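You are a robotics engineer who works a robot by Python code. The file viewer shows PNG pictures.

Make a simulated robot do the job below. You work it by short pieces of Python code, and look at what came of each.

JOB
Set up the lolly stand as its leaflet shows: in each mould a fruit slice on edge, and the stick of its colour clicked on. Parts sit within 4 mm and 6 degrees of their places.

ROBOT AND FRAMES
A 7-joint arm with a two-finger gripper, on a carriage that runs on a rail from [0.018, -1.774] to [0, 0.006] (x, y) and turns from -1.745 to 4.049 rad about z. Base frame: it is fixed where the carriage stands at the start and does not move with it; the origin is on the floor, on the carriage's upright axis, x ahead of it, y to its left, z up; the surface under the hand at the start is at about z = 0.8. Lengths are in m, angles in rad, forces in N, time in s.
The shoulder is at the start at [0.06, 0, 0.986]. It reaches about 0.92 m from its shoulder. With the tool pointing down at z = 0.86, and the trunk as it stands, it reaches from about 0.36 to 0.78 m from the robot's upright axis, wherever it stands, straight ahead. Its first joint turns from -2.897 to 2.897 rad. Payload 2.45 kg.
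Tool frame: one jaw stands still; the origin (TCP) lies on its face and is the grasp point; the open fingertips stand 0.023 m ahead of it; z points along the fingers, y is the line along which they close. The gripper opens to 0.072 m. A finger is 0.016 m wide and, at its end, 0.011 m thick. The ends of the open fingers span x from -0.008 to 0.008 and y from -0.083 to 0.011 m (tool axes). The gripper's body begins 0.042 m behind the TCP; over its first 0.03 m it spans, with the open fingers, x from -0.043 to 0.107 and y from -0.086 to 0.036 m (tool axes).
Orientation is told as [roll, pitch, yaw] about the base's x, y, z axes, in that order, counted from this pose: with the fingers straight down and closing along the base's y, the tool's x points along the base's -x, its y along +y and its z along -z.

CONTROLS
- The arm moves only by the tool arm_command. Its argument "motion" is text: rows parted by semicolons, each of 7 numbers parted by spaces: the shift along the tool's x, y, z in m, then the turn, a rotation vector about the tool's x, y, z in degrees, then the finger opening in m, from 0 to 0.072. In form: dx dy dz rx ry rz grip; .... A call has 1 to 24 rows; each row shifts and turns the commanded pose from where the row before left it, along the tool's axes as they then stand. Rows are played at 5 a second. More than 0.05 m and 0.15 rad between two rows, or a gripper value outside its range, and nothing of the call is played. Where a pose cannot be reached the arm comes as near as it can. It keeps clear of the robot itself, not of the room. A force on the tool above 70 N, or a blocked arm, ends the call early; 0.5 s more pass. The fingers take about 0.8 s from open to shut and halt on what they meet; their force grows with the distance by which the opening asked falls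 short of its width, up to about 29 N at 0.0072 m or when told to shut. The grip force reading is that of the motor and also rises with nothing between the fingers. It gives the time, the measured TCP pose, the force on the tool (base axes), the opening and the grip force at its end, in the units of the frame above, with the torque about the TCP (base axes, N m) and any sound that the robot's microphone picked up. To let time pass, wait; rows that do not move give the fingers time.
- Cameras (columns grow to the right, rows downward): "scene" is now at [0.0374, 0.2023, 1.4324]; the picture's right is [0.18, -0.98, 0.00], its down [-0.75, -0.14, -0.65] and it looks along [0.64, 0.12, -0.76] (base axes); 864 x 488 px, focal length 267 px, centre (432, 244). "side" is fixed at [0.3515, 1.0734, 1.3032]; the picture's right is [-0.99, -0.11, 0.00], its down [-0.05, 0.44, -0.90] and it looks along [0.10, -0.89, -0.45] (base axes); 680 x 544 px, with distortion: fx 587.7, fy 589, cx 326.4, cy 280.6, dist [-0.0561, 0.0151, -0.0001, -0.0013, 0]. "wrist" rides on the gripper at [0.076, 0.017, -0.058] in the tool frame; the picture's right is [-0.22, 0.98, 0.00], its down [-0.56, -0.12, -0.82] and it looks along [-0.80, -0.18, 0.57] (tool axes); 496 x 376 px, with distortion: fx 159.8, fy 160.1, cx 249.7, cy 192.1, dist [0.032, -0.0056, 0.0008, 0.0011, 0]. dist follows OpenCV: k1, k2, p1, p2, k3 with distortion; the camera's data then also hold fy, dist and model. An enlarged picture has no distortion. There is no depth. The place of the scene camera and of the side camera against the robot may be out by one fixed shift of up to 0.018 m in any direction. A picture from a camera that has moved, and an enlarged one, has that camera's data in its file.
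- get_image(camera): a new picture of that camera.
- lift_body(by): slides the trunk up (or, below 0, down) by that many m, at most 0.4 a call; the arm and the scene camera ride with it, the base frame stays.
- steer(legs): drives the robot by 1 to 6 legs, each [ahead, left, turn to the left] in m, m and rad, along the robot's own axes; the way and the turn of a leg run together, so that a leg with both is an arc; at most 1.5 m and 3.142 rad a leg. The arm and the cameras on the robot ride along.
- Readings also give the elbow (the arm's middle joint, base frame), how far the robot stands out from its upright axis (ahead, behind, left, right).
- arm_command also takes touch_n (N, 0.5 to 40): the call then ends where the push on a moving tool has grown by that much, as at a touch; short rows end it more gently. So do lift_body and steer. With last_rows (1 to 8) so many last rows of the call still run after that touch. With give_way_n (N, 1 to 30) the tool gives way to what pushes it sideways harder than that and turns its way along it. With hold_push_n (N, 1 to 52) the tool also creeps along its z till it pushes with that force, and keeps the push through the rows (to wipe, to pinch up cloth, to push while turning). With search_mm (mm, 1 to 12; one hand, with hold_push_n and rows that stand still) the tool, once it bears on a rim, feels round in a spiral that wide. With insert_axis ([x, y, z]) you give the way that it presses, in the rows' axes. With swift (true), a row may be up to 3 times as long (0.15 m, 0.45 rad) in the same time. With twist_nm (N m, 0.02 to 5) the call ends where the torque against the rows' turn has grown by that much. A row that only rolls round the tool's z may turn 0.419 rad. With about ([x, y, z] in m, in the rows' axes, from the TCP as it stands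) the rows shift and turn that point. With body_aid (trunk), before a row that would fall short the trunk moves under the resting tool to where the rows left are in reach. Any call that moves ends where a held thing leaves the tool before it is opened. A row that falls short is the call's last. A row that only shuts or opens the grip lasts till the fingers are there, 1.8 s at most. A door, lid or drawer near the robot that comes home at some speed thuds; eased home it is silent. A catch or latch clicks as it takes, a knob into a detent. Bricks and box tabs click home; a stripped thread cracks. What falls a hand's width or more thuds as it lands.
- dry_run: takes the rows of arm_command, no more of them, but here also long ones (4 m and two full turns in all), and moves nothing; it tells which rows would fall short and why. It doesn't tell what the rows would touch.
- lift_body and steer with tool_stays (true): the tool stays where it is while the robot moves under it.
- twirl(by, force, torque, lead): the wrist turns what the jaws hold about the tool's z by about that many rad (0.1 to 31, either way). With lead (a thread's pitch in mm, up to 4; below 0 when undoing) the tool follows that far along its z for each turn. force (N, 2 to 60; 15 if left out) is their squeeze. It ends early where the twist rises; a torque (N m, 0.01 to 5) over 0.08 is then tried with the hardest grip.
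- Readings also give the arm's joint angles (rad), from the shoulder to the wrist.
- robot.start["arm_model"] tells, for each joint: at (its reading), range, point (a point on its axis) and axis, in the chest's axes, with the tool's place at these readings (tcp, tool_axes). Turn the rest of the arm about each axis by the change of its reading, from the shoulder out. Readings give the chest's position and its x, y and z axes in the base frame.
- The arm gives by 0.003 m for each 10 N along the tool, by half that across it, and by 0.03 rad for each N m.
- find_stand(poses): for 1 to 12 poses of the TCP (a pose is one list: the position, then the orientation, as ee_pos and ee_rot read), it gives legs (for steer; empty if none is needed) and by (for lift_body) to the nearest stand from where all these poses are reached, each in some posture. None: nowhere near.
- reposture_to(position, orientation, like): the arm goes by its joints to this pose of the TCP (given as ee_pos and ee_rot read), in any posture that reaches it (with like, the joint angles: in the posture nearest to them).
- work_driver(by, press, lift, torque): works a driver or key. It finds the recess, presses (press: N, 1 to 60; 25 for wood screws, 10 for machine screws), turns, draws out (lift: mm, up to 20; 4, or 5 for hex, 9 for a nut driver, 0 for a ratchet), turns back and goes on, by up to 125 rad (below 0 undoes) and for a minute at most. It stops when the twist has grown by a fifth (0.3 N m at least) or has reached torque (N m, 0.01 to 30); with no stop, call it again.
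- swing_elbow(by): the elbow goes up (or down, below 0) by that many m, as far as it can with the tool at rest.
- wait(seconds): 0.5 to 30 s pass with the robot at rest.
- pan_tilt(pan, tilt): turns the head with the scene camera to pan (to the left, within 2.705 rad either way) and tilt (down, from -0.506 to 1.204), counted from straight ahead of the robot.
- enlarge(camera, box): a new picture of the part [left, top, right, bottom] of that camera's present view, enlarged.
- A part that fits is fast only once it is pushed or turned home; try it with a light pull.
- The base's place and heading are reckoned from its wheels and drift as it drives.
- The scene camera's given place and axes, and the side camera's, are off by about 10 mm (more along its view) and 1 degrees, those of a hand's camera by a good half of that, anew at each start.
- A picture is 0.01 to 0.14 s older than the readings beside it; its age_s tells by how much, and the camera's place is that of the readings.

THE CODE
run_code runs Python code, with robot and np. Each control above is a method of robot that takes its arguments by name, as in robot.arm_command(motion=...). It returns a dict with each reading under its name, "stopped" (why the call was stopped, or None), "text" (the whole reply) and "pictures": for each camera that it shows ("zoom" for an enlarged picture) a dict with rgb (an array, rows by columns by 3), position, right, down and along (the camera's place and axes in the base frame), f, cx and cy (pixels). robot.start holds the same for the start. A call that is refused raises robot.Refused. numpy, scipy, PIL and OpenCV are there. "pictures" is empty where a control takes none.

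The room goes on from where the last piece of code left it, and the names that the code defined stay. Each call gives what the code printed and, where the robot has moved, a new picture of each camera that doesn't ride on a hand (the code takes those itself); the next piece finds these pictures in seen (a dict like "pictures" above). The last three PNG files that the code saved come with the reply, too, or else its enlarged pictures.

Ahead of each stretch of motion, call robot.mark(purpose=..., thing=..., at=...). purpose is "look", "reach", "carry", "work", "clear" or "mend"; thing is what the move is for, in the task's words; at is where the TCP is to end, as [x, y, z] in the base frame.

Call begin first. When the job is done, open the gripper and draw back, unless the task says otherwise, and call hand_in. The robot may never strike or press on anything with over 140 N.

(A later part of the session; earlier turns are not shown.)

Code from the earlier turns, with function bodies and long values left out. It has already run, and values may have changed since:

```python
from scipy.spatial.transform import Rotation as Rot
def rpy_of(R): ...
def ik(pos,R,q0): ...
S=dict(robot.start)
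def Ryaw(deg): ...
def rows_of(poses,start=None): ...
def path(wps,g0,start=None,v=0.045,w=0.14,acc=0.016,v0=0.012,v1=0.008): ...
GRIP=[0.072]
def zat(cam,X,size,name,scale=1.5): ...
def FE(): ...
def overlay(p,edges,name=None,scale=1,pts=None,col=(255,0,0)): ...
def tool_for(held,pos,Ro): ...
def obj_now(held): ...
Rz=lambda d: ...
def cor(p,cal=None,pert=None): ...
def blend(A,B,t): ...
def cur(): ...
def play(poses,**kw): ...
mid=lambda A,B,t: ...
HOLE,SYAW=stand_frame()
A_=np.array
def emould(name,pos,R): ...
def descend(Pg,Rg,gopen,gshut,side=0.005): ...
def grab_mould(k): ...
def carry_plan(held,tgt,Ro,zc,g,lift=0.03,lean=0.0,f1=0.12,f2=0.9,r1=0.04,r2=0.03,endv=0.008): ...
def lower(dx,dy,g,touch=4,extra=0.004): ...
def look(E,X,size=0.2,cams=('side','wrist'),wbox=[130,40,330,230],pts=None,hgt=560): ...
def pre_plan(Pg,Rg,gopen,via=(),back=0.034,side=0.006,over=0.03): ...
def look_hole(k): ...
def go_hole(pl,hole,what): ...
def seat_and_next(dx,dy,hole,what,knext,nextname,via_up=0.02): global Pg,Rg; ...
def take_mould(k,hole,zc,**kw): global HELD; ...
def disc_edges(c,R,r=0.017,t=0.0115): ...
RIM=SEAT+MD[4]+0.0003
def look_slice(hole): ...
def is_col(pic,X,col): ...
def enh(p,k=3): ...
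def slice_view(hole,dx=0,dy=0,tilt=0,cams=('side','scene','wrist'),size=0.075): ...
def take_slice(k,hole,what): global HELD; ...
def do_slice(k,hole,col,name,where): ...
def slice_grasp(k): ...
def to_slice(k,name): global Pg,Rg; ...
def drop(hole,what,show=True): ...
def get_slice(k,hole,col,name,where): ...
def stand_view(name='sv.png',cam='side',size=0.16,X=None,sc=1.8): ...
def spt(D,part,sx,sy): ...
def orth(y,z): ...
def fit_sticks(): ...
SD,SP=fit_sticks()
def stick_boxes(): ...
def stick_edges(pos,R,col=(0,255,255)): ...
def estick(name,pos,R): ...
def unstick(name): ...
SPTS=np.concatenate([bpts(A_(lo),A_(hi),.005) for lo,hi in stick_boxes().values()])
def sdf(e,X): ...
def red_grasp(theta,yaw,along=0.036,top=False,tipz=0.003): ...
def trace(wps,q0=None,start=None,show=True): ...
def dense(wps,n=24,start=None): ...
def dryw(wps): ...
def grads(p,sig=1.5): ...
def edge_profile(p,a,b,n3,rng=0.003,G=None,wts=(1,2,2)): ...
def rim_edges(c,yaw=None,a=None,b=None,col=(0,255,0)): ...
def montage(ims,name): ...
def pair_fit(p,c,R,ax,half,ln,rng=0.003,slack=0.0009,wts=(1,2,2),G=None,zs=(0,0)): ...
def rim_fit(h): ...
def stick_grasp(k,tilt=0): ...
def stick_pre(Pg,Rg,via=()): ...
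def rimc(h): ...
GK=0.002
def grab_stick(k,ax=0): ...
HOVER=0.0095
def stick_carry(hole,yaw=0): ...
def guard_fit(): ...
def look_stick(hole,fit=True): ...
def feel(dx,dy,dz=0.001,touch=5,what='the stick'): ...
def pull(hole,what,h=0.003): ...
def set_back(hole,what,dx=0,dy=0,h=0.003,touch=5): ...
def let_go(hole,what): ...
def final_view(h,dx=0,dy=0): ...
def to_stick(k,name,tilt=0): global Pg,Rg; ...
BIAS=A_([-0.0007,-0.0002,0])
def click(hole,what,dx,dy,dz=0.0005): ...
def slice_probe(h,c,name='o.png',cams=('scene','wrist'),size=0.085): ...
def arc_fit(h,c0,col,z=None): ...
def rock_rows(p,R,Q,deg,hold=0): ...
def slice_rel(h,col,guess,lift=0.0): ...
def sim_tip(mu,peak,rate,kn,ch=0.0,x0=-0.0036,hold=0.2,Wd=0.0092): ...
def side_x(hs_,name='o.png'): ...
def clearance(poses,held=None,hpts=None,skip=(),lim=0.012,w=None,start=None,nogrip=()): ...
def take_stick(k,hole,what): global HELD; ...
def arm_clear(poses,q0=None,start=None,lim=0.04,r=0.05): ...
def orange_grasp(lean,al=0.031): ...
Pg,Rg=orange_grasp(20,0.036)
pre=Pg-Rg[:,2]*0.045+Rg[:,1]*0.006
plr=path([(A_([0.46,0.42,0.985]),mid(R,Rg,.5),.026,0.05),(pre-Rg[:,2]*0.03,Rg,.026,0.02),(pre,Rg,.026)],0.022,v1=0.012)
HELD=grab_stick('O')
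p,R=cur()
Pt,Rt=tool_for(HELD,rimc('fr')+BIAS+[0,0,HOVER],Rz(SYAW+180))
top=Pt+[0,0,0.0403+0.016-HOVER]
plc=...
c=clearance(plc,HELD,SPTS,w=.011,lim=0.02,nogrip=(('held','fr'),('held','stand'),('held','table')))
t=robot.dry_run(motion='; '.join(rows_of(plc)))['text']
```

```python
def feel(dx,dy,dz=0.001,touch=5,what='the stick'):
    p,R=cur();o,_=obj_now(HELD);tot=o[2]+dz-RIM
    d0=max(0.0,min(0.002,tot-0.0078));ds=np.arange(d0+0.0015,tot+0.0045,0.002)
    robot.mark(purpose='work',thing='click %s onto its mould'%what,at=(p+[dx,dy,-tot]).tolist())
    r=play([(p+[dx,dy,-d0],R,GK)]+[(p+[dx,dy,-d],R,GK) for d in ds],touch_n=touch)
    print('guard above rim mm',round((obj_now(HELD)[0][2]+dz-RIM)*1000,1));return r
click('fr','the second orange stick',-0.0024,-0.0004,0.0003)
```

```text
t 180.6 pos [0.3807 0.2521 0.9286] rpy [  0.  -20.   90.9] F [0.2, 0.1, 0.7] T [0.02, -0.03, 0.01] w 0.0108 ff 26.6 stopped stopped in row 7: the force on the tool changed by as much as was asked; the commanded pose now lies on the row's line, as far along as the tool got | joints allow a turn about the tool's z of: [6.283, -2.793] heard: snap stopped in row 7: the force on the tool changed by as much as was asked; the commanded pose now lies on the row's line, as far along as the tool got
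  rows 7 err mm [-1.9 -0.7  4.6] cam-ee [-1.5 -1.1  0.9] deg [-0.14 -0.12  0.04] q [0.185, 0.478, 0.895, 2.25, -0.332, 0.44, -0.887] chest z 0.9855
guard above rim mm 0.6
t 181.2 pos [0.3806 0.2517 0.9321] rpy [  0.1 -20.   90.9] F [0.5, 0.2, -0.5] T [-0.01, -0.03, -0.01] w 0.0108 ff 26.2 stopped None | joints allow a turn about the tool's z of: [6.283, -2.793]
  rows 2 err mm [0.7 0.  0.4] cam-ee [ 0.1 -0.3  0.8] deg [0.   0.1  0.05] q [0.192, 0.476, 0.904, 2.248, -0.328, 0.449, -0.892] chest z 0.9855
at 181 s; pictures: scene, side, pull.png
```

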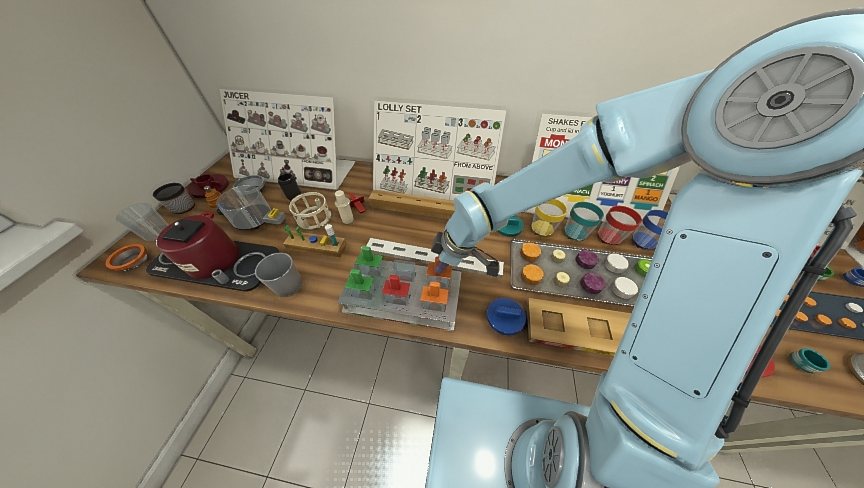

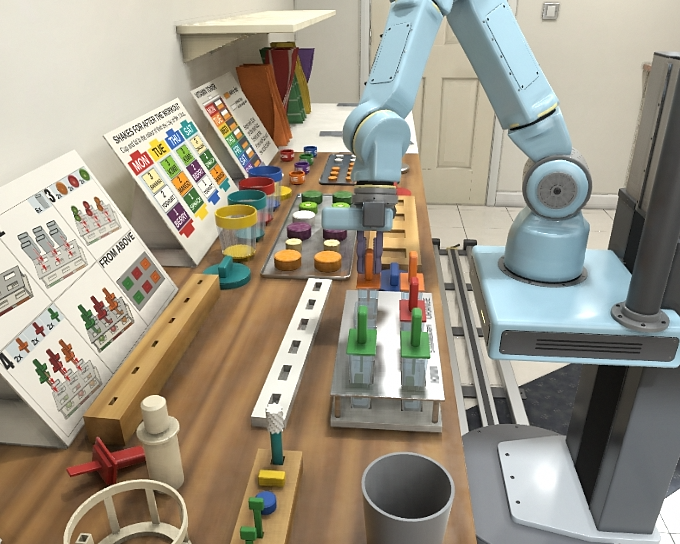

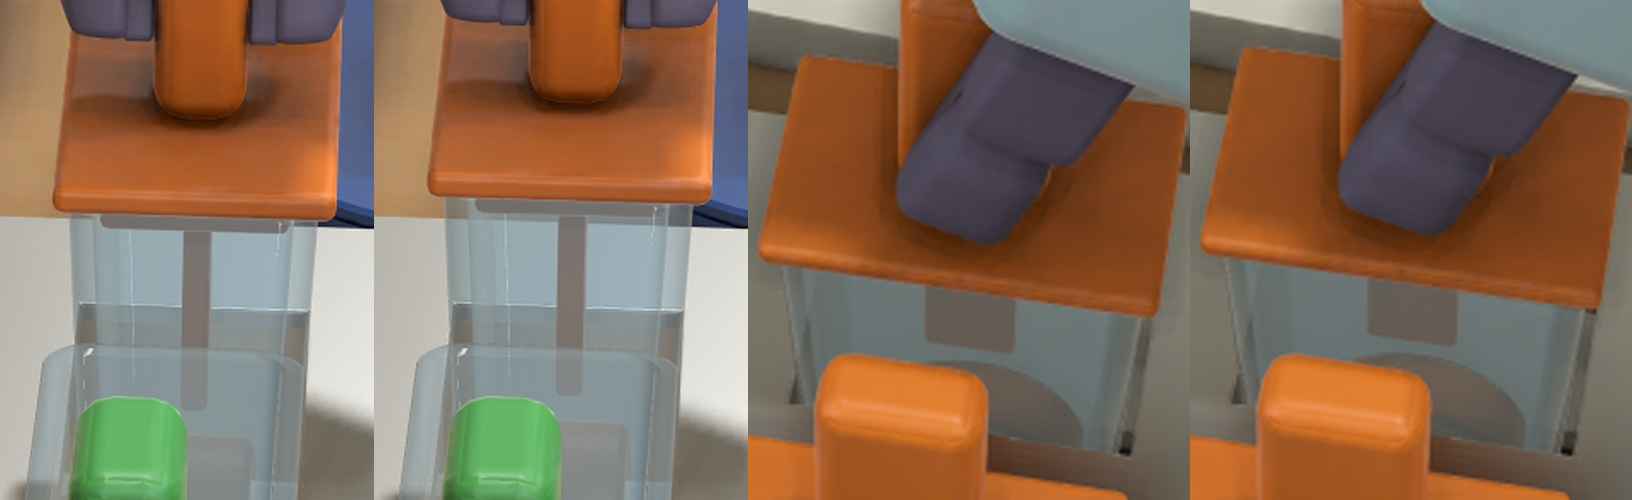

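```python
o,c=slice_rel('fr','orange',(-0.003,0),0.003)
print(obj_now(HELD)[0]-rimc('fr'))
X=rimc('fr')-[0,0,0.03]
p_=zat('side',X,0.09,'v_side',0)
E=[(a,b,(255,255,0)) for a,b in disc_edges(c,Rz(SYAW),t=0.011)]
overlay(cor(enh(p_,2)),E,None,800/p_['rgb'].shape[0]).save('s.png')
```

```text
guard seen off model mm [-1.5  0.4  0.5  0.7]
guard - hole [-1.3  0.6 44.8] slice - hole [ -7.3   4.6 -21.4] slice - guard [ -6.    4.  -66.3]
[-0.002   0.      0.0035]
at 181 s; pictures: o.png, s.png
```

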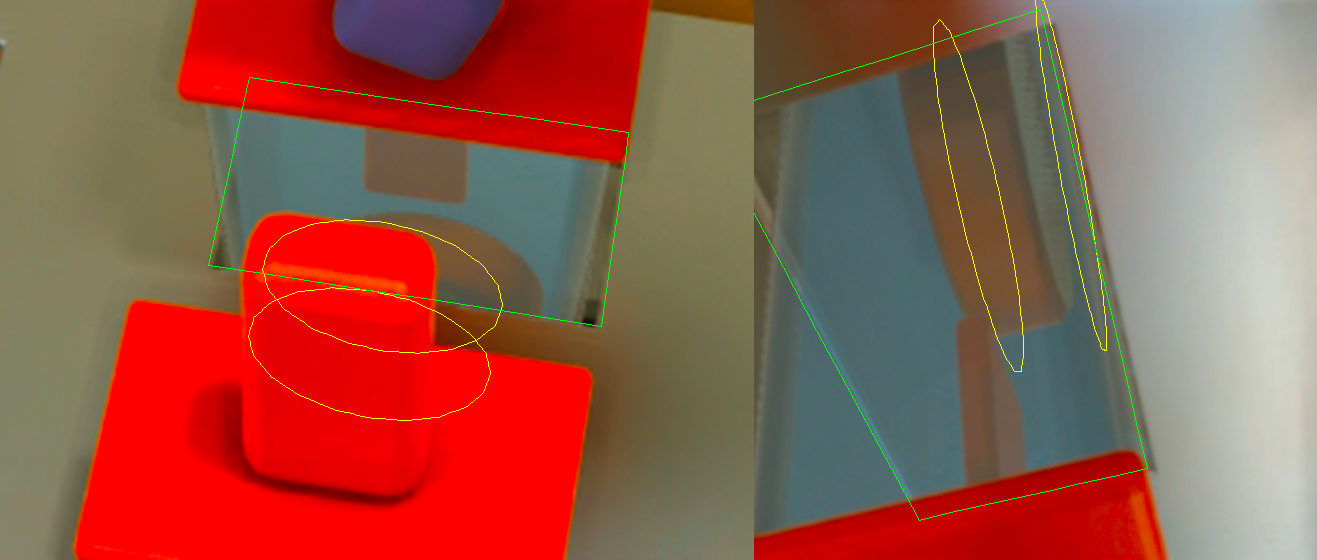

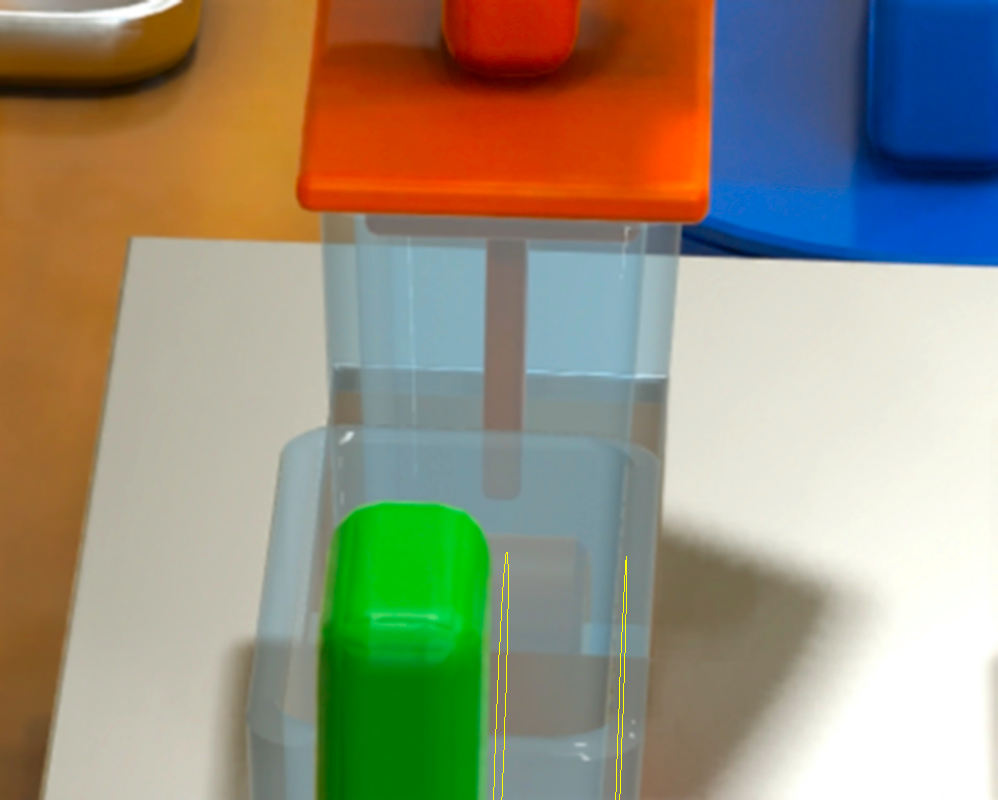

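```python
set_back('fr','the second orange stick',0.0015,-0.0002)
o,R_=guard_fit();print((o-HOLE['fr'])*1000)
final_view('fr',-0.0025,0)
```

```text
t 182.6 pos [0.3825 0.2517 0.9307] rpy [  0.1 -20.1  90.9] F [0.0, 0.5, 0.9] T [0.02, 0.01, 0.02] w 0.0108 ff 26.0 stopped stopped in row 5: the force on the tool changed by as much as was asked; the commanded pose now lies on the row's line, as far along as the tool got | joints allow a turn about the tool's z of: [6.283, -2.793] stopped in row 5: the force on the tool changed by as much as was asked; the commanded pose now lies on the row's line, as far along as the tool got
  rows 5 err mm [0.9 0.2 4.3] cam-ee [ 0.5 -0.3 -1.3] deg [ 0.1   0.01 -0.04] q [0.19, 0.482, 0.897, 2.248, -0.332, 0.443, -0.892] chest z 0.9855
guard above rim mm 1.3
guard seen off model mm [-0.5  1.3  0.4  0.6]
[ 0.17   -0.2276 42.6317]
at 183 s; pictures: scene, side, f_fr.png
```

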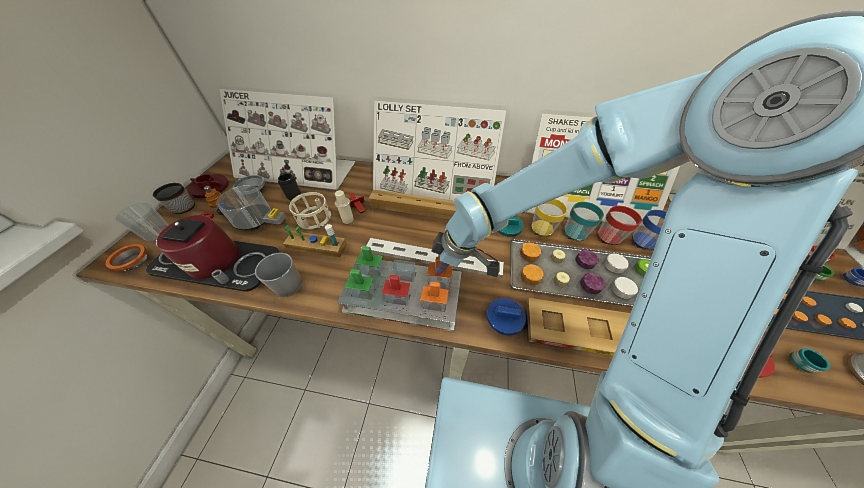

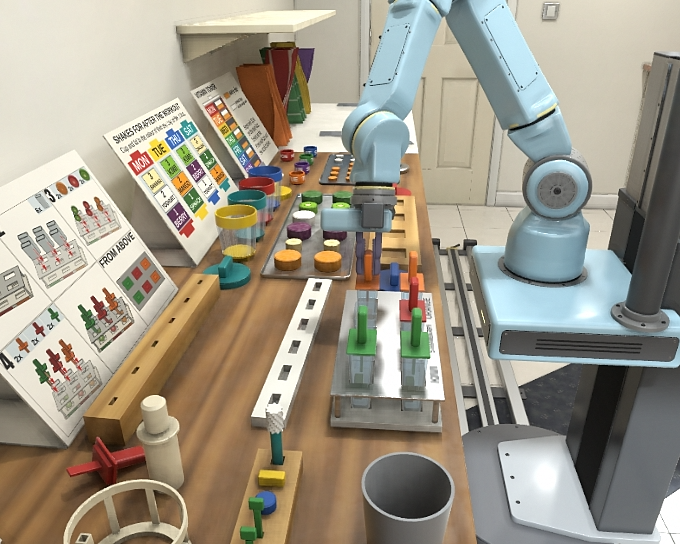

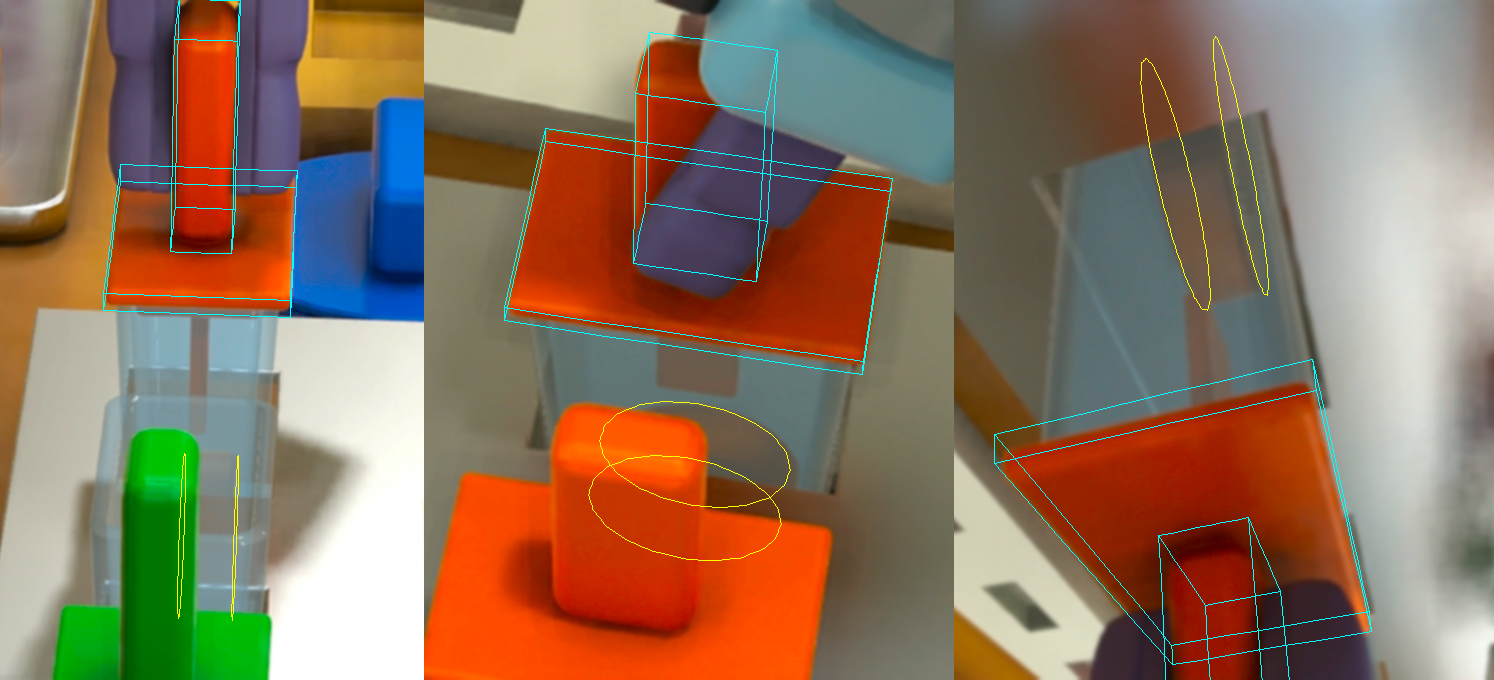

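```python
estick('onfr',rimc('fr'),Rz(SYAW))
p,R=cur();pe=p+R[:,1]*0.004-R[:,2]*0.05
for th,al in((58,0.036),(55,0.034),(52,0.034),(55,0.030),(60,0.032)):
    Pg,Rg=red_grasp(th,0,al,top=True);print(th,al,Pg,np.degrees(rpy_of(Rg)).round(1))
    clearance([(Pg+Rg[:,1]*0.003,Rg,.029),(Pg,Rg,0.02)],start=(Pg-Rg[:,2]*0.045+Rg[:,1]*0.003,Rg),lim=0.016)
    q=trace([(A_([0.52,0.42,0.98]),mid(R,Rg,.6)),(Pg,Rg)],start=(pe,R),show=False);arm_clear([(Pg,Rg,.029)],q)
    H=(Rg.T@(SP['R'][0]-Pg),Rg.T@SP['R'][1]);print('  held',H[0])
    Pt,Rt=tool_for(H,rimc('fm'),Rz(SYAW));print('  ins',Pt,np.degrees(rpy_of(Rt)).round(1))
    clearance([(Pt,Rt,.02)],start=(Pt+[0,0,.05],Rt),lim=0.03)
    q2=trace([(Pg+[-0.03,-0.03,0.1],Rg),(Pt+[0,0,0.05],Rt),(Pt,Rt)],q0=q,start=(Pg,Rg),show=False);arm_clear([(Pt,Rt,.02)],q2)
```

```text
58 0.036 [0.6382 0.5447 0.8222] [   0.    58.  -133.3]
  clearance mm: {'moving-pusher': (12.6, 0), 'moving-barrel': (7.6, 0), 'fixed-table': (3.2, 0), 'fixed-stickrack': (6.4, 0), 'fixed-stR.handle': (-0.0, 1), 'moving-table': (3.2, 0), 'moving-stR.handle': (-2.0, 1), 'body-barrel': (13.6, 1), 'body-collar': (15.3, 1), 'motor-table': (10.1, 0)}
  arm mm: {'wrist-table': (34, 0), 'wrist-slicerack': (37, 0), 'j6-slicerack': (39, 0)} ik err 0.0 jump 0.0 q end [-0.49  1.2   0.51  1.22 -2.69  0.33 -1.07]
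  held [ 0.0264 -0.01    0.052 ]
  ins [0.4072 0.3353 0.9482] [   0.   -47.2 -179.6]
  clearance mm: {}
  arm mm: {} ik err 0.0 jump 0.0 q end [-0.75  0.79 -0.23  1.49 -1.93 -2.04  1.03]
55 0.034 [0.641  0.5476 0.8229] [   0.    55.  -133.3]
  clearance mm: {'moving-pusher': (12.6, 0), 'moving-barrel': (7.6, 0), 'body-collar': (10.1, 1), 'fixed-table': (3.2, 0), 'fixed-stickrack': (6.4, 0), 'fixed-stR.handle': (-0.0, 1), 'moving-table': (3.2, 0), 'moving-stR.handle': (-2.0, 1), 'body-pusher': (12.3, 1), 'body-barrel': (7.3, 1), 'motor-table': (14.1, 0)}
  arm mm: {'wrist-table': (40, 0)} ik err 0.0 jump 0.0 q end [-0.52  1.19  0.46  1.18 -2.41  0.25 -1.25]
  held [ 0.0261 -0.01    0.0476]
  ins [0.4069 0.3353 0.944 ] [   0.   -50.2 -179.6]
  clearance mm: {'fixed-fm': (30.0, 0), 'moving-fm': (30.0, 0)}
  arm mm: {} ik err 0.0 jump 0.0 q end [-0.75  0.81 -0.24  1.47 -1.86 -2.11  1.05]
52 0.034 [0.6418 0.5486 0.8237] [   0.    52.  -133.3]
  clearance mm: {'fixed-stickrack': (6.4, 0), 'moving-pusher': (12.6, 0), 'moving-barrel': (7.6, 0), 'body-barrel': (3.8, 1), 'body-collar': (6.4, 1), 'fixed-table': (3.2, 0), 'fixed-stR.handle': (-0.0, 1), 'moving-table': (3.2, 0), 'moving-stR.handle': (-2.0, 1), 'body-pusher': (8.8, 1)}
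  arm mm: {} ik err 0.0 jump 0.0 q end [-0.57  1.17  0.36  1.14 -2.03  0.16 -1.52]
  held [ 0.0272 -0.01    0.0456]
  ins [0.4072 0.3353 0.9426] [   0.   -53.2 -179.6]
  clearance mm: {'fixed-fm': (29.2, 0), 'moving-fm': (29.2, 0)}
  arm mm: {} ik err 0.0 jump 0.0 q end [-0.75  0.84 -0.26  1.45 -1.79 -2.19  1.09]
55 0.03 [0.6446 0.5515 0.8229] [   0.    55.  -133.3]
  clearance mm: {'fixed-stickrack': (6.4, 0), 'fixed-stR.handle': (-0.0, 1), 'moving-pusher': (12.6, 0), 'moving-stR.handle': (-2.0, 1), 'moving-barrel': (7.6, 0), 'body-barrel': (2.0, 1), 'body-collar': (7.0, 1), 'fixed-table': (3.2, 0), 'moving-table': (3.2, 0), 'body-pusher': (7.0, 1), 'motor-table': (14.1, 0)}
  arm mm: {'wrist-table': (40, 0)} ik err 0.0 jump 0.0 q end [-0.54  1.2   0.44  1.14 -2.36  0.22 -1.28]
  held [ 0.023  -0.01    0.0432]
  ins [0.4055 0.3353 0.9388] [   0.   -50.2 -179.6]
  clearance mm: {'fixed-fm': (24.8, 0), 'moving-fm': (24.8, 0)}
  arm mm: {} ik err 0.0 jump 0.0 q end [-0.76  0.82 -0.25  1.48 -1.87 -2.09  1.04]
60 0.032 [0.6414 0.5481 0.8216] [  -0.    60.  -133.3]
  clearance mm: {'moving-pusher': (12.6, 0), 'moving-barrel': (7.6, 0), 'motor-table': (7.4, 0), 'fixed-table': (3.2, 0), 'fixed-stickrack': (6.4, 0), 'fixed-stR.handle': (-0.0, 1), 'moving-table': (3.2, 0), 'moving-stR.handle': (-2.0, 1), 'body-pusher': (15.3, 1), 'body-barrel': (10.3, 1), 'body-collar': (14.7, 1)}
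  arm mm: {'wrist-table': (30, 0), 'wrist-slicerack': (35, 0), 'j6-slicerack': (33, 0)} ik err 0.0 jump 0.0 q end [-0.49  1.21  0.51  1.21 -2.8   0.36 -0.98]
  held [ 0.0227 -0.01    0.0485]
  ins [0.4054 0.3353 0.9438] [   0.   -45.2 -179.6]
  clearance mm: {'fixed-fm': (28.7, 0), 'moving-fm': (28.7, 0)}
  arm mm: {} ik err 0.0 jump 0.0 q end [-0.76  0.77 -0.23  1.51 -1.97 -1.97  0.99]
at 183 s; pictures: none, as the robot has not moved
```

```python
def qtrace(poses,q0=None,start=None,n=3):
    q=A_(S['joint angles']) if q0 is None else q0;prev=start or cur();Q=[q];E=0
    for P,R_,g in poses:
        for t in np.arange(1,n+1)/n:
            q,e=ik(*blend(prev,(P,R_),t),q);E=max(E,e)
        Q.append(q);prev=(P,R_)
    Q=A_(Q);return Q,E
Pg,Rg=red_grasp(58,0,0.035,top=True)
pre=Pg-Rg[:,2]*0.045+Rg[:,1]*0.003
for t,vp in((0.55,[0.47,0.37,1.0]),(0.7,[0.5,0.40,0.985]),(0.62,[0.49,0.37,0.99])):
    plr=path([(A_(vp),mid(R,Rg,t),.029,0.06),(pre-Rg[:,2]*0.03+[0,0,.02],Rg,.029,0.02),(pre,Rg,.029)],0.022,start=(pe,R),v1=0.012)
    Q,E=qtrace(plr+[(Pg,Rg,0)],start=(pe,R));print(len(plr),'err',round(E,1),'maxjump',np.abs(np.diff(Q,axis=0)).max(0).round(2),'min j6',Q[:,5].min().round(2),'end',Q[-1].round(2))
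    clearance(plr,start=(pe,R),lim=0.025);arm_clear(plr,start=(pe,R))
qg=Q[-1]
H=(Rg.T@(SP['R'][0]-Pg),Rg.T@SP['R'][1])
Pt,Rt=tool_for(H,rimc('fm')+BIAS+[0,0,HOVER],Rz(SYAW));top=Pt+[0,0,0.0403+0.016-HOVER]
def Rdir(z,yaw):
    z=A_(z,float);z/=np.linalg.norm(z);R0=Ryaw(yaw);return Rot.from_rotvec(np.cross(R0[:,2],z)/np.linalg.norm(np.cross(R0[:,2],z))*np.arccos(R0[:,2]@z)).as_matrix()@R0
for zz,yw in(([0.15,0.45,-0.88],205),([0.1,0.55,-0.83],205),([0.05,0.35,-0.93],205),([0.2,0.62,-0.75],210)):
    Rv=Rdir(zz,yw)
    plc=path([(Pg-Rg[:,2]*0.012+[0,0,0.012],Rg,GK,0.008,0.025),(Pg-Rg[:,2]*0.045+[0,0,0.07],Rg,GK,0.03),(A_([0.52,0.43,1.0]),Rv,GK,0.05),(top,Rt,GK,0.014),(Pt,Rt,GK,0,0.022)],GK,start=(Pg,Rg))
    Q,E=qtrace(plc,qg,(Pg,Rg));print(len(plc),'err',round(E,1),'maxjump',np.abs(np.diff(Q,axis=0)).max(0).round(2),'min j6',Q[:,5].min().round(2),'end',Q[-1].round(2))
    clearance(plc[:-2],H,SPTS,start=(Pg,Rg),w=.02,lim=0.02,skip=('stR.guard','stR.blade','stR.handle'))
```

```text
21 err 0.0 maxjump [0.16 0.1  0.15 0.21 0.24 0.16 0.15] min j6 0.31 end [-0.51  1.19  0.46  1.22 -2.73  0.31 -0.98]
  clearance mm: {'fixed-onfr.handle': (11.4, 1), 'moving-onfr.handle': (16.1, 0), 'moving-barrel': (15.1, 20), 'moving-pusher': (20.1, 20)}
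  arm mm: {} ik err 0.0 jump 0.23 q end [-0.42  1.09  0.55  1.43 -2.8   0.42 -1.01]
21 err 0.0 maxjump [0.16 0.1  0.15 0.21 0.21 0.15 0.15] min j6 0.31 end [-0.51  1.19  0.46  1.22 -2.73  0.31 -0.97]
  clearance mm: {'fixed-onfr.handle': (9.2, 2), 'moving-onfr.handle': (15.9, 0), 'moving-barrel': (15.1, 20), 'moving-pusher': (20.1, 20)}
  arm mm: {} ik err 0.0 jump 0.21 q end [-0.42  1.09  0.54  1.43 -2.8   0.42 -1.  ]
21 err 0.0 maxjump [0.16 0.1  0.15 0.21 0.23 0.15 0.15] min j6 0.31 end [-0.51  1.19  0.46  1.22 -2.73  0.31 -0.97]
  clearance mm: {'fixed-onfr.handle': (10.0, 2), 'moving-onfr.handle': (16.0, 0), 'moving-barrel': (15.1, 20), 'moving-pusher': (20.1, 20)}
  arm mm: {} ik err 0.0 jump 0.22 q end [-0.42  1.09  0.55  1.43 -2.8   0.42 -1.  ]
20 err 0.0 maxjump [0.13 0.11 0.23 0.09 0.22 0.23 0.23] min j6 -2.12 end [-0.69  0.76 -0.13  1.49 -1.98 -2.02  1.07]
  clearance mm: {'body-barrel': (15.4, 0), 'body-collar': (12.9, 0), 'motor-table': (16.0, 0), 'fixed-table': (9.1, 0), 'fixed-stickrack': (9.4, 0), 'moving-table': (9.1, 0), 'moving-pusher': (18.6, 1), 'moving-barrel': (13.6, 1), 'held-table': (4.1, 0), 'held-stickrack': (16.5, 1), 'moving-collar': (11.0, 2), 'held-barrel': (11.9, 2), 'held-collar': (7.0, 2), 'held-pusher': (12.3, 3), 'held-fm': (7.2, 17)}
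21 err 0.0 maxjump [0.07 0.1  0.14 0.08 0.17 0.2  0.2 ] min j6 -2.08 end [-0.62  0.76 -0.02  1.49 -2.05 -1.98  1.1 ]
  clearance mm: {'body-barrel': (15.3, 0), 'body-collar': (12.9, 0), 'motor-table': (15.7, 0), 'fixed-table': (8.8, 0), 'fixed-stickrack': (9.4, 0), 'moving-table': (8.8, 0), 'moving-pusher': (18.6, 1), 'moving-barrel': (13.6, 1), 'held-table': (3.9, 0), 'held-stickrack': (16.5, 1), 'moving-collar': (10.7, 2), 'held-barrel': (11.8, 2), 'held-collar': (7.4, 3), 'held-pusher': (11.4, 3), 'held-fm': (5.9, 18)}
20 err 0.0 maxjump [0.15 0.1  0.27 0.09 0.23 0.26 0.24] min j6 -2.13 end [-0.71  0.77 -0.16  1.49 -1.96 -2.03  1.06]
  clearance mm: {'body-barrel': (15.4, 0), 'body-collar': (12.9, 0), 'motor-table': (15.9, 0), 'fixed-table': (9.0, 0), 'fixed-stickrack': (9.4, 0), 'moving-table': (9.0, 0), 'moving-pusher': (18.6, 1), 'moving-barrel': (13.6, 1), 'held-table': (4.0, 0), 'held-stickrack': (16.5, 1), 'moving-collar': (10.9, 2), 'held-barrel': (11.8, 2), 'held-collar': (7.0, 2), 'held-pusher': (12.4, 3), 'held-fm': (6.9, 17)}
21 err 0.0 maxjump [0.07 0.1  0.1  0.09 0.14 0.18 0.24] min j6 -2.06 end [-0.58  0.76  0.05  1.49 -2.09 -1.96  1.13]
  clearance mm: {'body-barrel': (15.3, 0), 'body-collar': (12.9, 0), 'motor-table': (15.8, 0), 'fixed-table': (8.9, 0), 'fixed-stickrack': (9.4, 0), 'moving-table': (8.9, 0), 'moving-pusher': (18.6, 0), 'moving-barrel': (13.6, 0), 'held-table': (3.9, 0), 'held-stickrack': (16.5, 1), 'moving-collar': (10.7, 2), 'held-barrel': (11.7, 2), 'held-collar': (7.3, 2), 'held-pusher': (11.2, 3), 'held-fm': (6.2, 18)}
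at 183 s; pictures: none, as the robot has not moved
```

```python
let_go('fr','the second orange stick')
p,R=cur()
plr=path([(A_([0.47,0.37,1.003]),mid(R,Rg,.55),.029,0.06),(pre-Rg[:,2]*0.03+[0,0,.02],Rg,.029,0.02),(pre,Rg,.029)],0.022,v1=0.012)
assert clearance(plr,lim=0.02)>0.007
t=robot.dry_run(motion='; '.join(rows_of(plr+[(Pg,Rg,.029)])))['text'];assert 'every row is in reach' in t,t
robot.mark(purpose='reach',thing='the second red stick',at=Pg.tolist())
play(plr)
def cyl_edges(c,r,z,col=(255,0,255),n=24):
    a=np.linspace(0,2*np.pi,n+1);P=np.stack([c[0]+r*np.cos(a),c[1]+r*np.sin(a),z+0*a],1);return [(P[i],P[i+1],col) for i in range(n)]
PE=cyl_edges((0.596,0.5955),0.0185,0.8002)+cyl_edges((0.596,0.5955),0.0225,0.875)
look(stick_edges(*SP['R'])+PE,SP['R'][0]+[-0.03,-0.03,0.01],0.17,('side','wrist'),wbox=[90,20,350,260],hgt=700)
```

```text
t 184.3 pos [0.3787 0.2344 0.9763] rpy [ -0.1 -20.1  90.9] F [-0.7, 0.5, -0.3] T [0.0, -0.01, 0.01] w 0.0218 ff 0.0 stopped None | joints allow a turn about the tool's z of: [4.887, -2.618]
  rows 5 err mm [-0.4 -0.1 -0. ] cam-ee [ 0.  -0.3  1.4] deg [-0.01 -0.12 -0.04] q [0.387, 0.391, 1.075, 2.231, -0.265, 0.597, -1.028] chest z 0.9855
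  clearance mm: {'fixed-onfr.handle': (11.7, 1), 'moving-onfr.handle': (16.0, 0), 'moving-barrel': (15.1, 20)}
t 189.0 pos [0.6143 0.5143 0.8469] rpy [   0.3   58.  -133.1] F [-0.2, 0.0, 0.1] T [0.0, -0.01, -0.01] w 0.0286 ff 0.1 stopped None | joints allow a turn about the tool's z of: [5.585, -2.094]
  rows 21 err mm [-1.4 -2.   0.2] cam-ee [-1.1 -1.  -1.4] deg [-0.11 -0.17 -0.09] q [-0.4, 1.105, 0.592, 1.431, -2.761, 0.443, -1.084] chest z 0.9851
at 189 s; pictures: scene, side, o.png
```

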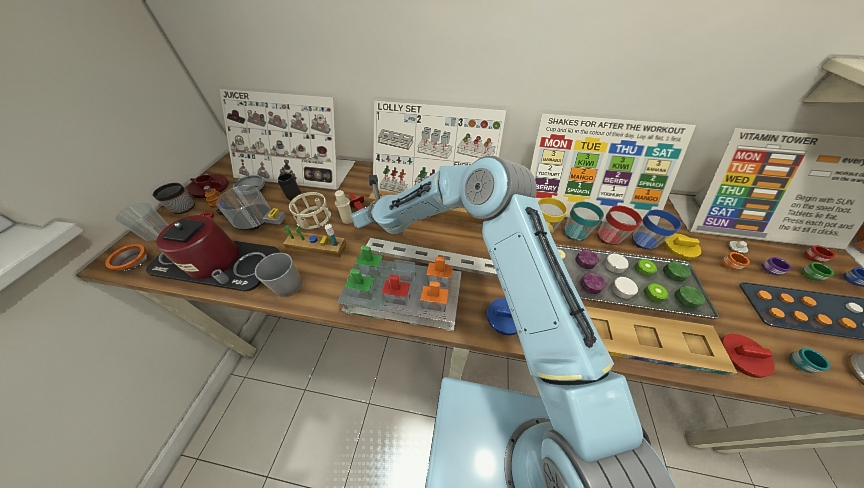

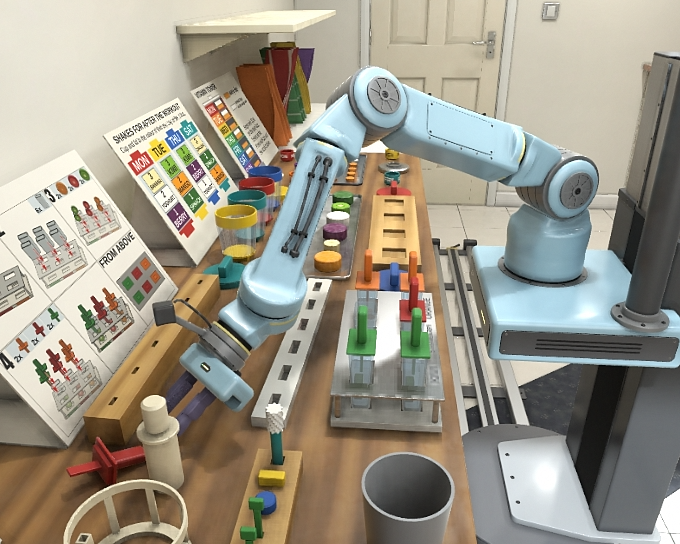

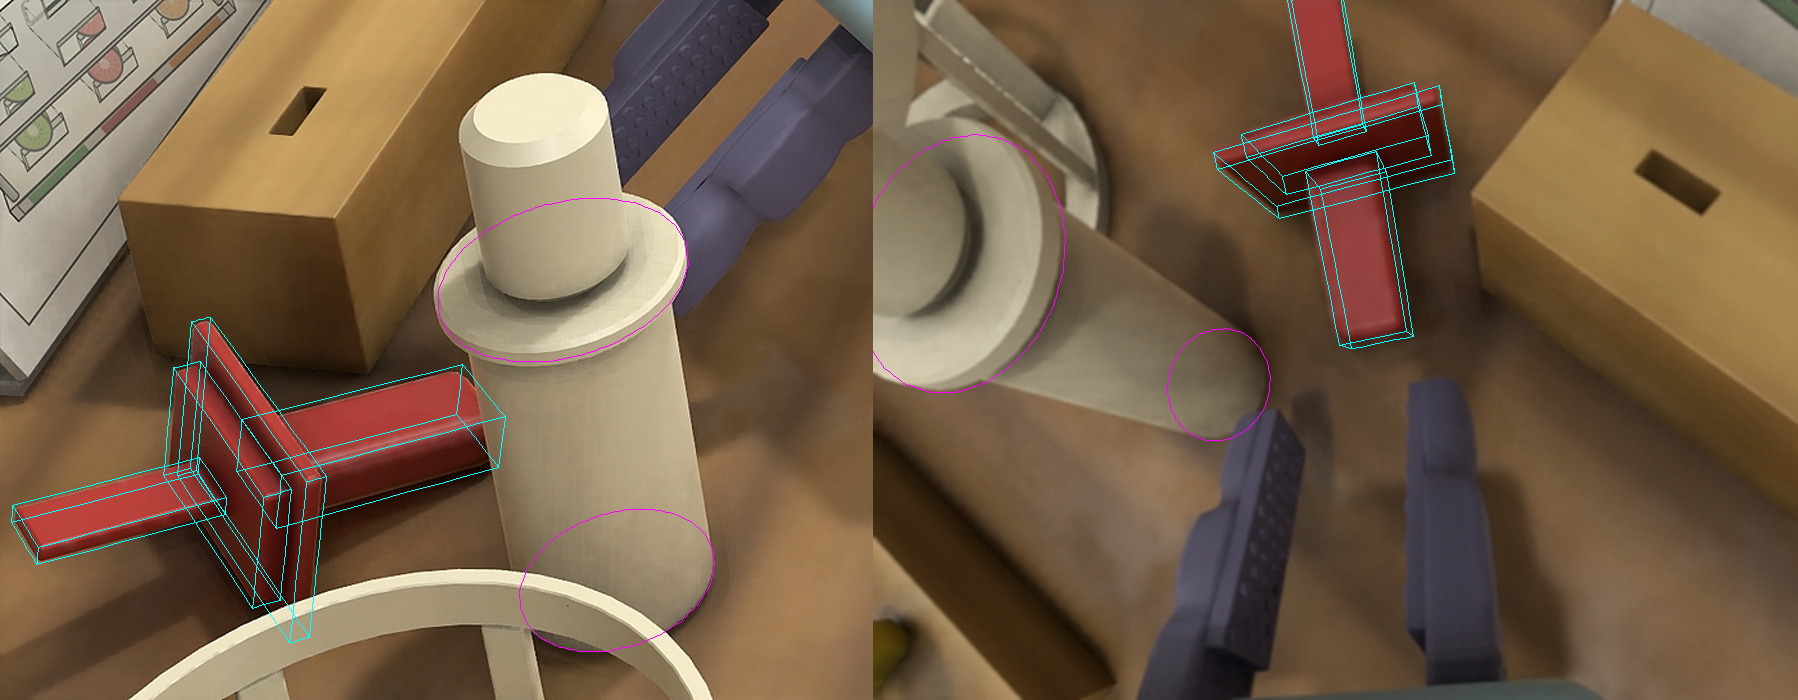

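```python
y=Rg[:,1]
pl=path([(Pg+y*0.0025,Rg,.028,0,0.014)],GRIP[0])
clearance(pl,lim=0.016)
robot.mark(purpose='reach',thing='the second red stick',at=Pg.tolist())
play(pl,touch_n=5)
p,R=cur();print('off',R.T@(p-Pg)*1000)
look(stick_edges(*SP['R'])+PE+FE(),SP['R'][0]+[-0.025,-0.025,0.0],0.12,('side','wrist'),wbox=[130,60,330,240],hgt=700)
```

```text
clearance mm: {'moving-barrel': (8.0, 2), 'moving-pusher': (13.0, 2), 'fixed-table': (3.2, 3), 'fixed-stickrack': (6.8, 3), 'fixed-stR.handle': (2.5, 3), 'moving-table': (3.2, 3), 'moving-stR.handle': (5.4, 3), 'motor-table': (10.1, 3), 'body-barrel': (12.3, 3), 'body-collar': (14.5, 3)}
t 191.3 pos [0.6413 0.545  0.8227] rpy [   0.3   58.  -133.1] F [0.7, 0.0, 0.6] T [-0.03, 0.0, 0.01] w 0.028 ff 0.0 stopped None | joints allow a turn about the tool's z of: [5.76, -2.269]
  rows 4 err mm [0.4 0.5 0.5] cam-ee [ 0.1 -1.   0. ] deg [-0.12 -0.12 -0.11] q [-0.489, 1.204, 0.511, 1.203, -2.648, 0.319, -1.11] chest z 0.9851
off [0.4016 2.4621 0.1318]
at 191 s; pictures: scene, side, o.png
```

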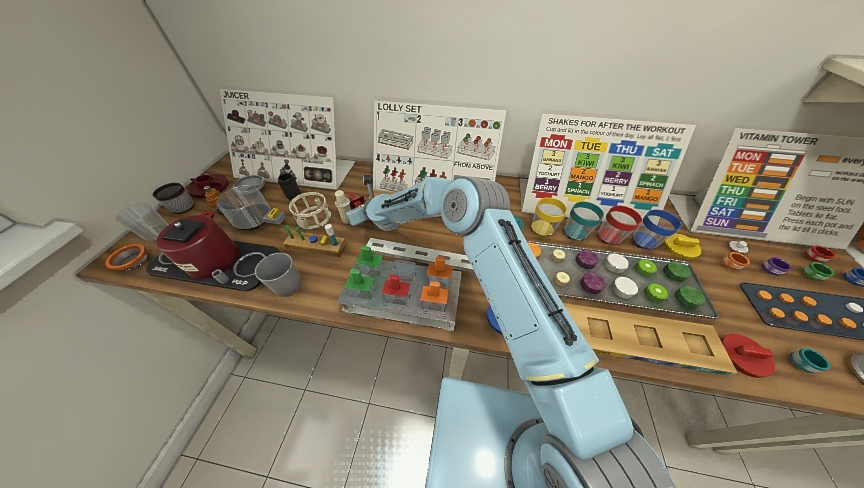

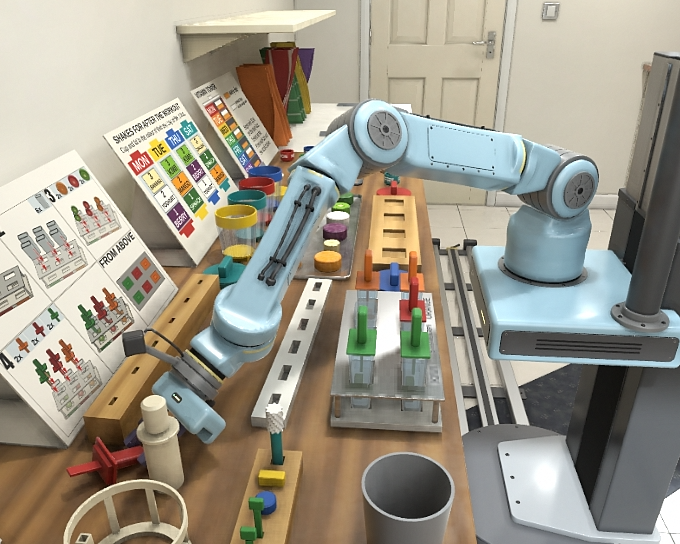

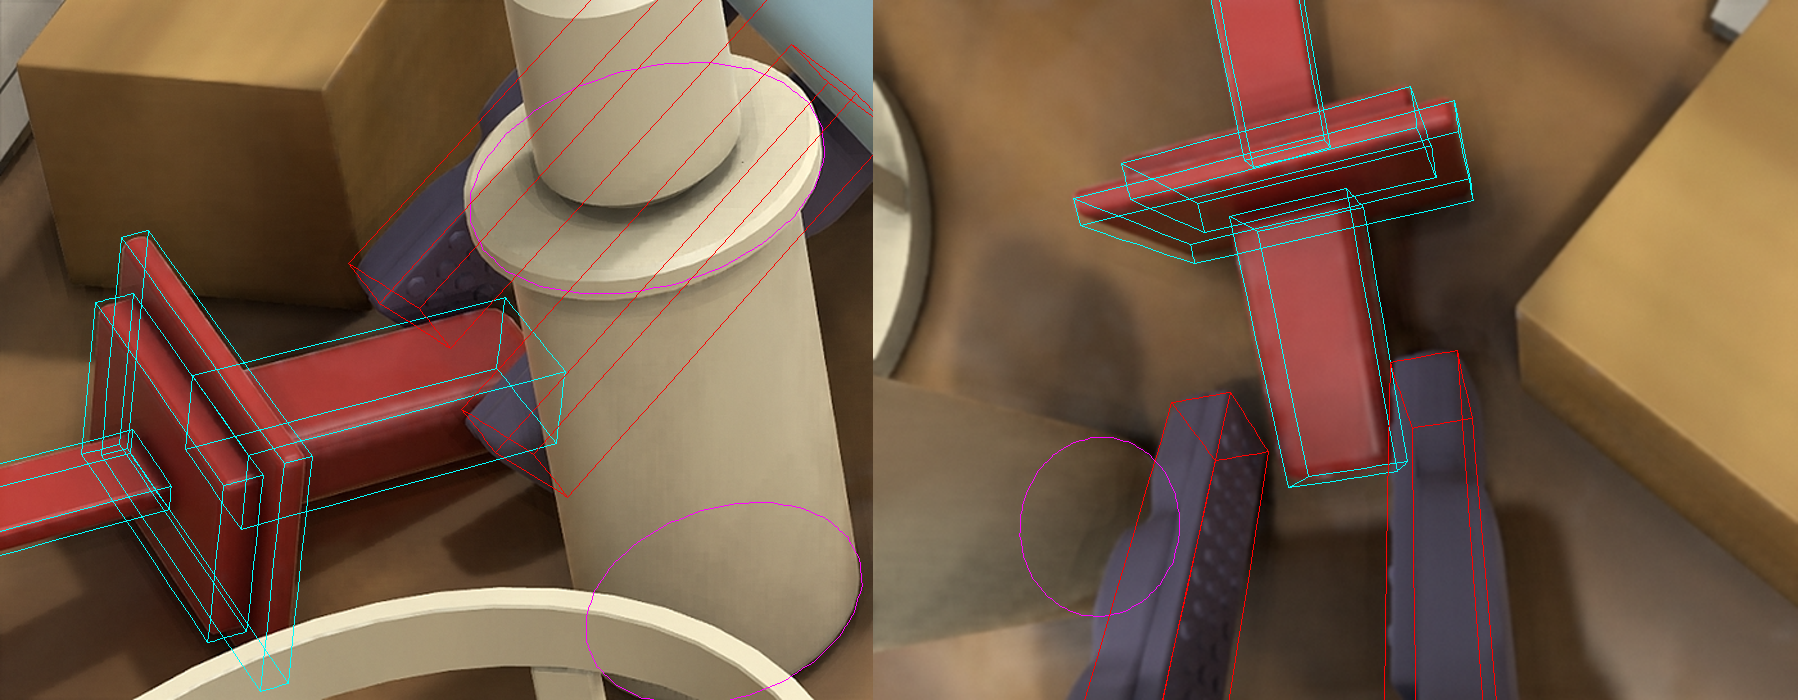

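```python
Pg2,_=red_grasp(58,0,0.031,top=True,tipz=0.003)
GR=0.008
pl=[(Pg2+y*0.0016,Rg,.028),(Pg2+y*0.0003,Rg,.028),(Pg2+y*0.0003,Rg,GR)]
clearance(pl[:2],lim=0.016)
robot.mark(purpose='reach',thing='the second red stick',at=Pg2.tolist())
play(pl)
print(S['width'],S['finger_force'])
HELD=grab_stick('R',ax=1);print(HELD)
look(stick_edges(*obj_now(HELD))+PE,SP['R'][0]+[-0.015,-0.015,0.0],0.12,('side','wrist'),wbox=[130,40,330,220],hgt=700)
```

```text
clearance mm: {'body-pusher': (11.7, 1), 'body-barrel': (6.7, 1), 'body-collar': (11.5, 1), 'motor-table': (10.1, 0), 'fixed-table': (3.2, 0), 'fixed-stickrack': (7.2, 0), 'fixed-stR.handle': (0.3, 1), 'moving-table': (3.2, 0), 'moving-pusher': (10.9, 1), 'moving-stR.handle': (5.8, 0), 'moving-barrel': (5.9, 1)}
t 192.6 pos [0.6432 0.5495 0.8215] rpy [   0.3   57.9 -132.7] F [-0.6, 0.1, -1.4] T [0.03, 0.01, 0.0] w 0.0207 ff 28.6 stopped None | joints allow a turn about the tool's z of: [5.76, -2.269]
  rows 3 err mm [ 0.2 -0.8 -1. ] cam-ee [ 0.3 -1.6 -0.7] deg [-0.22 -0.05  0.33] q [-0.497, 1.213, 0.503, 1.176, -2.632, 0.295, -1.114] chest z 0.9851
0.0207 28.6
(array([ 0.0234, -0.0103,  0.046 ]), array([[ 0.6786,  0.    , -0.7345],
       [-0.    , -1.    , -0.    ],
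       [-0.7345,  0.    , -0.6786]]))
at 193 s; pictures: scene, side, o.png
```

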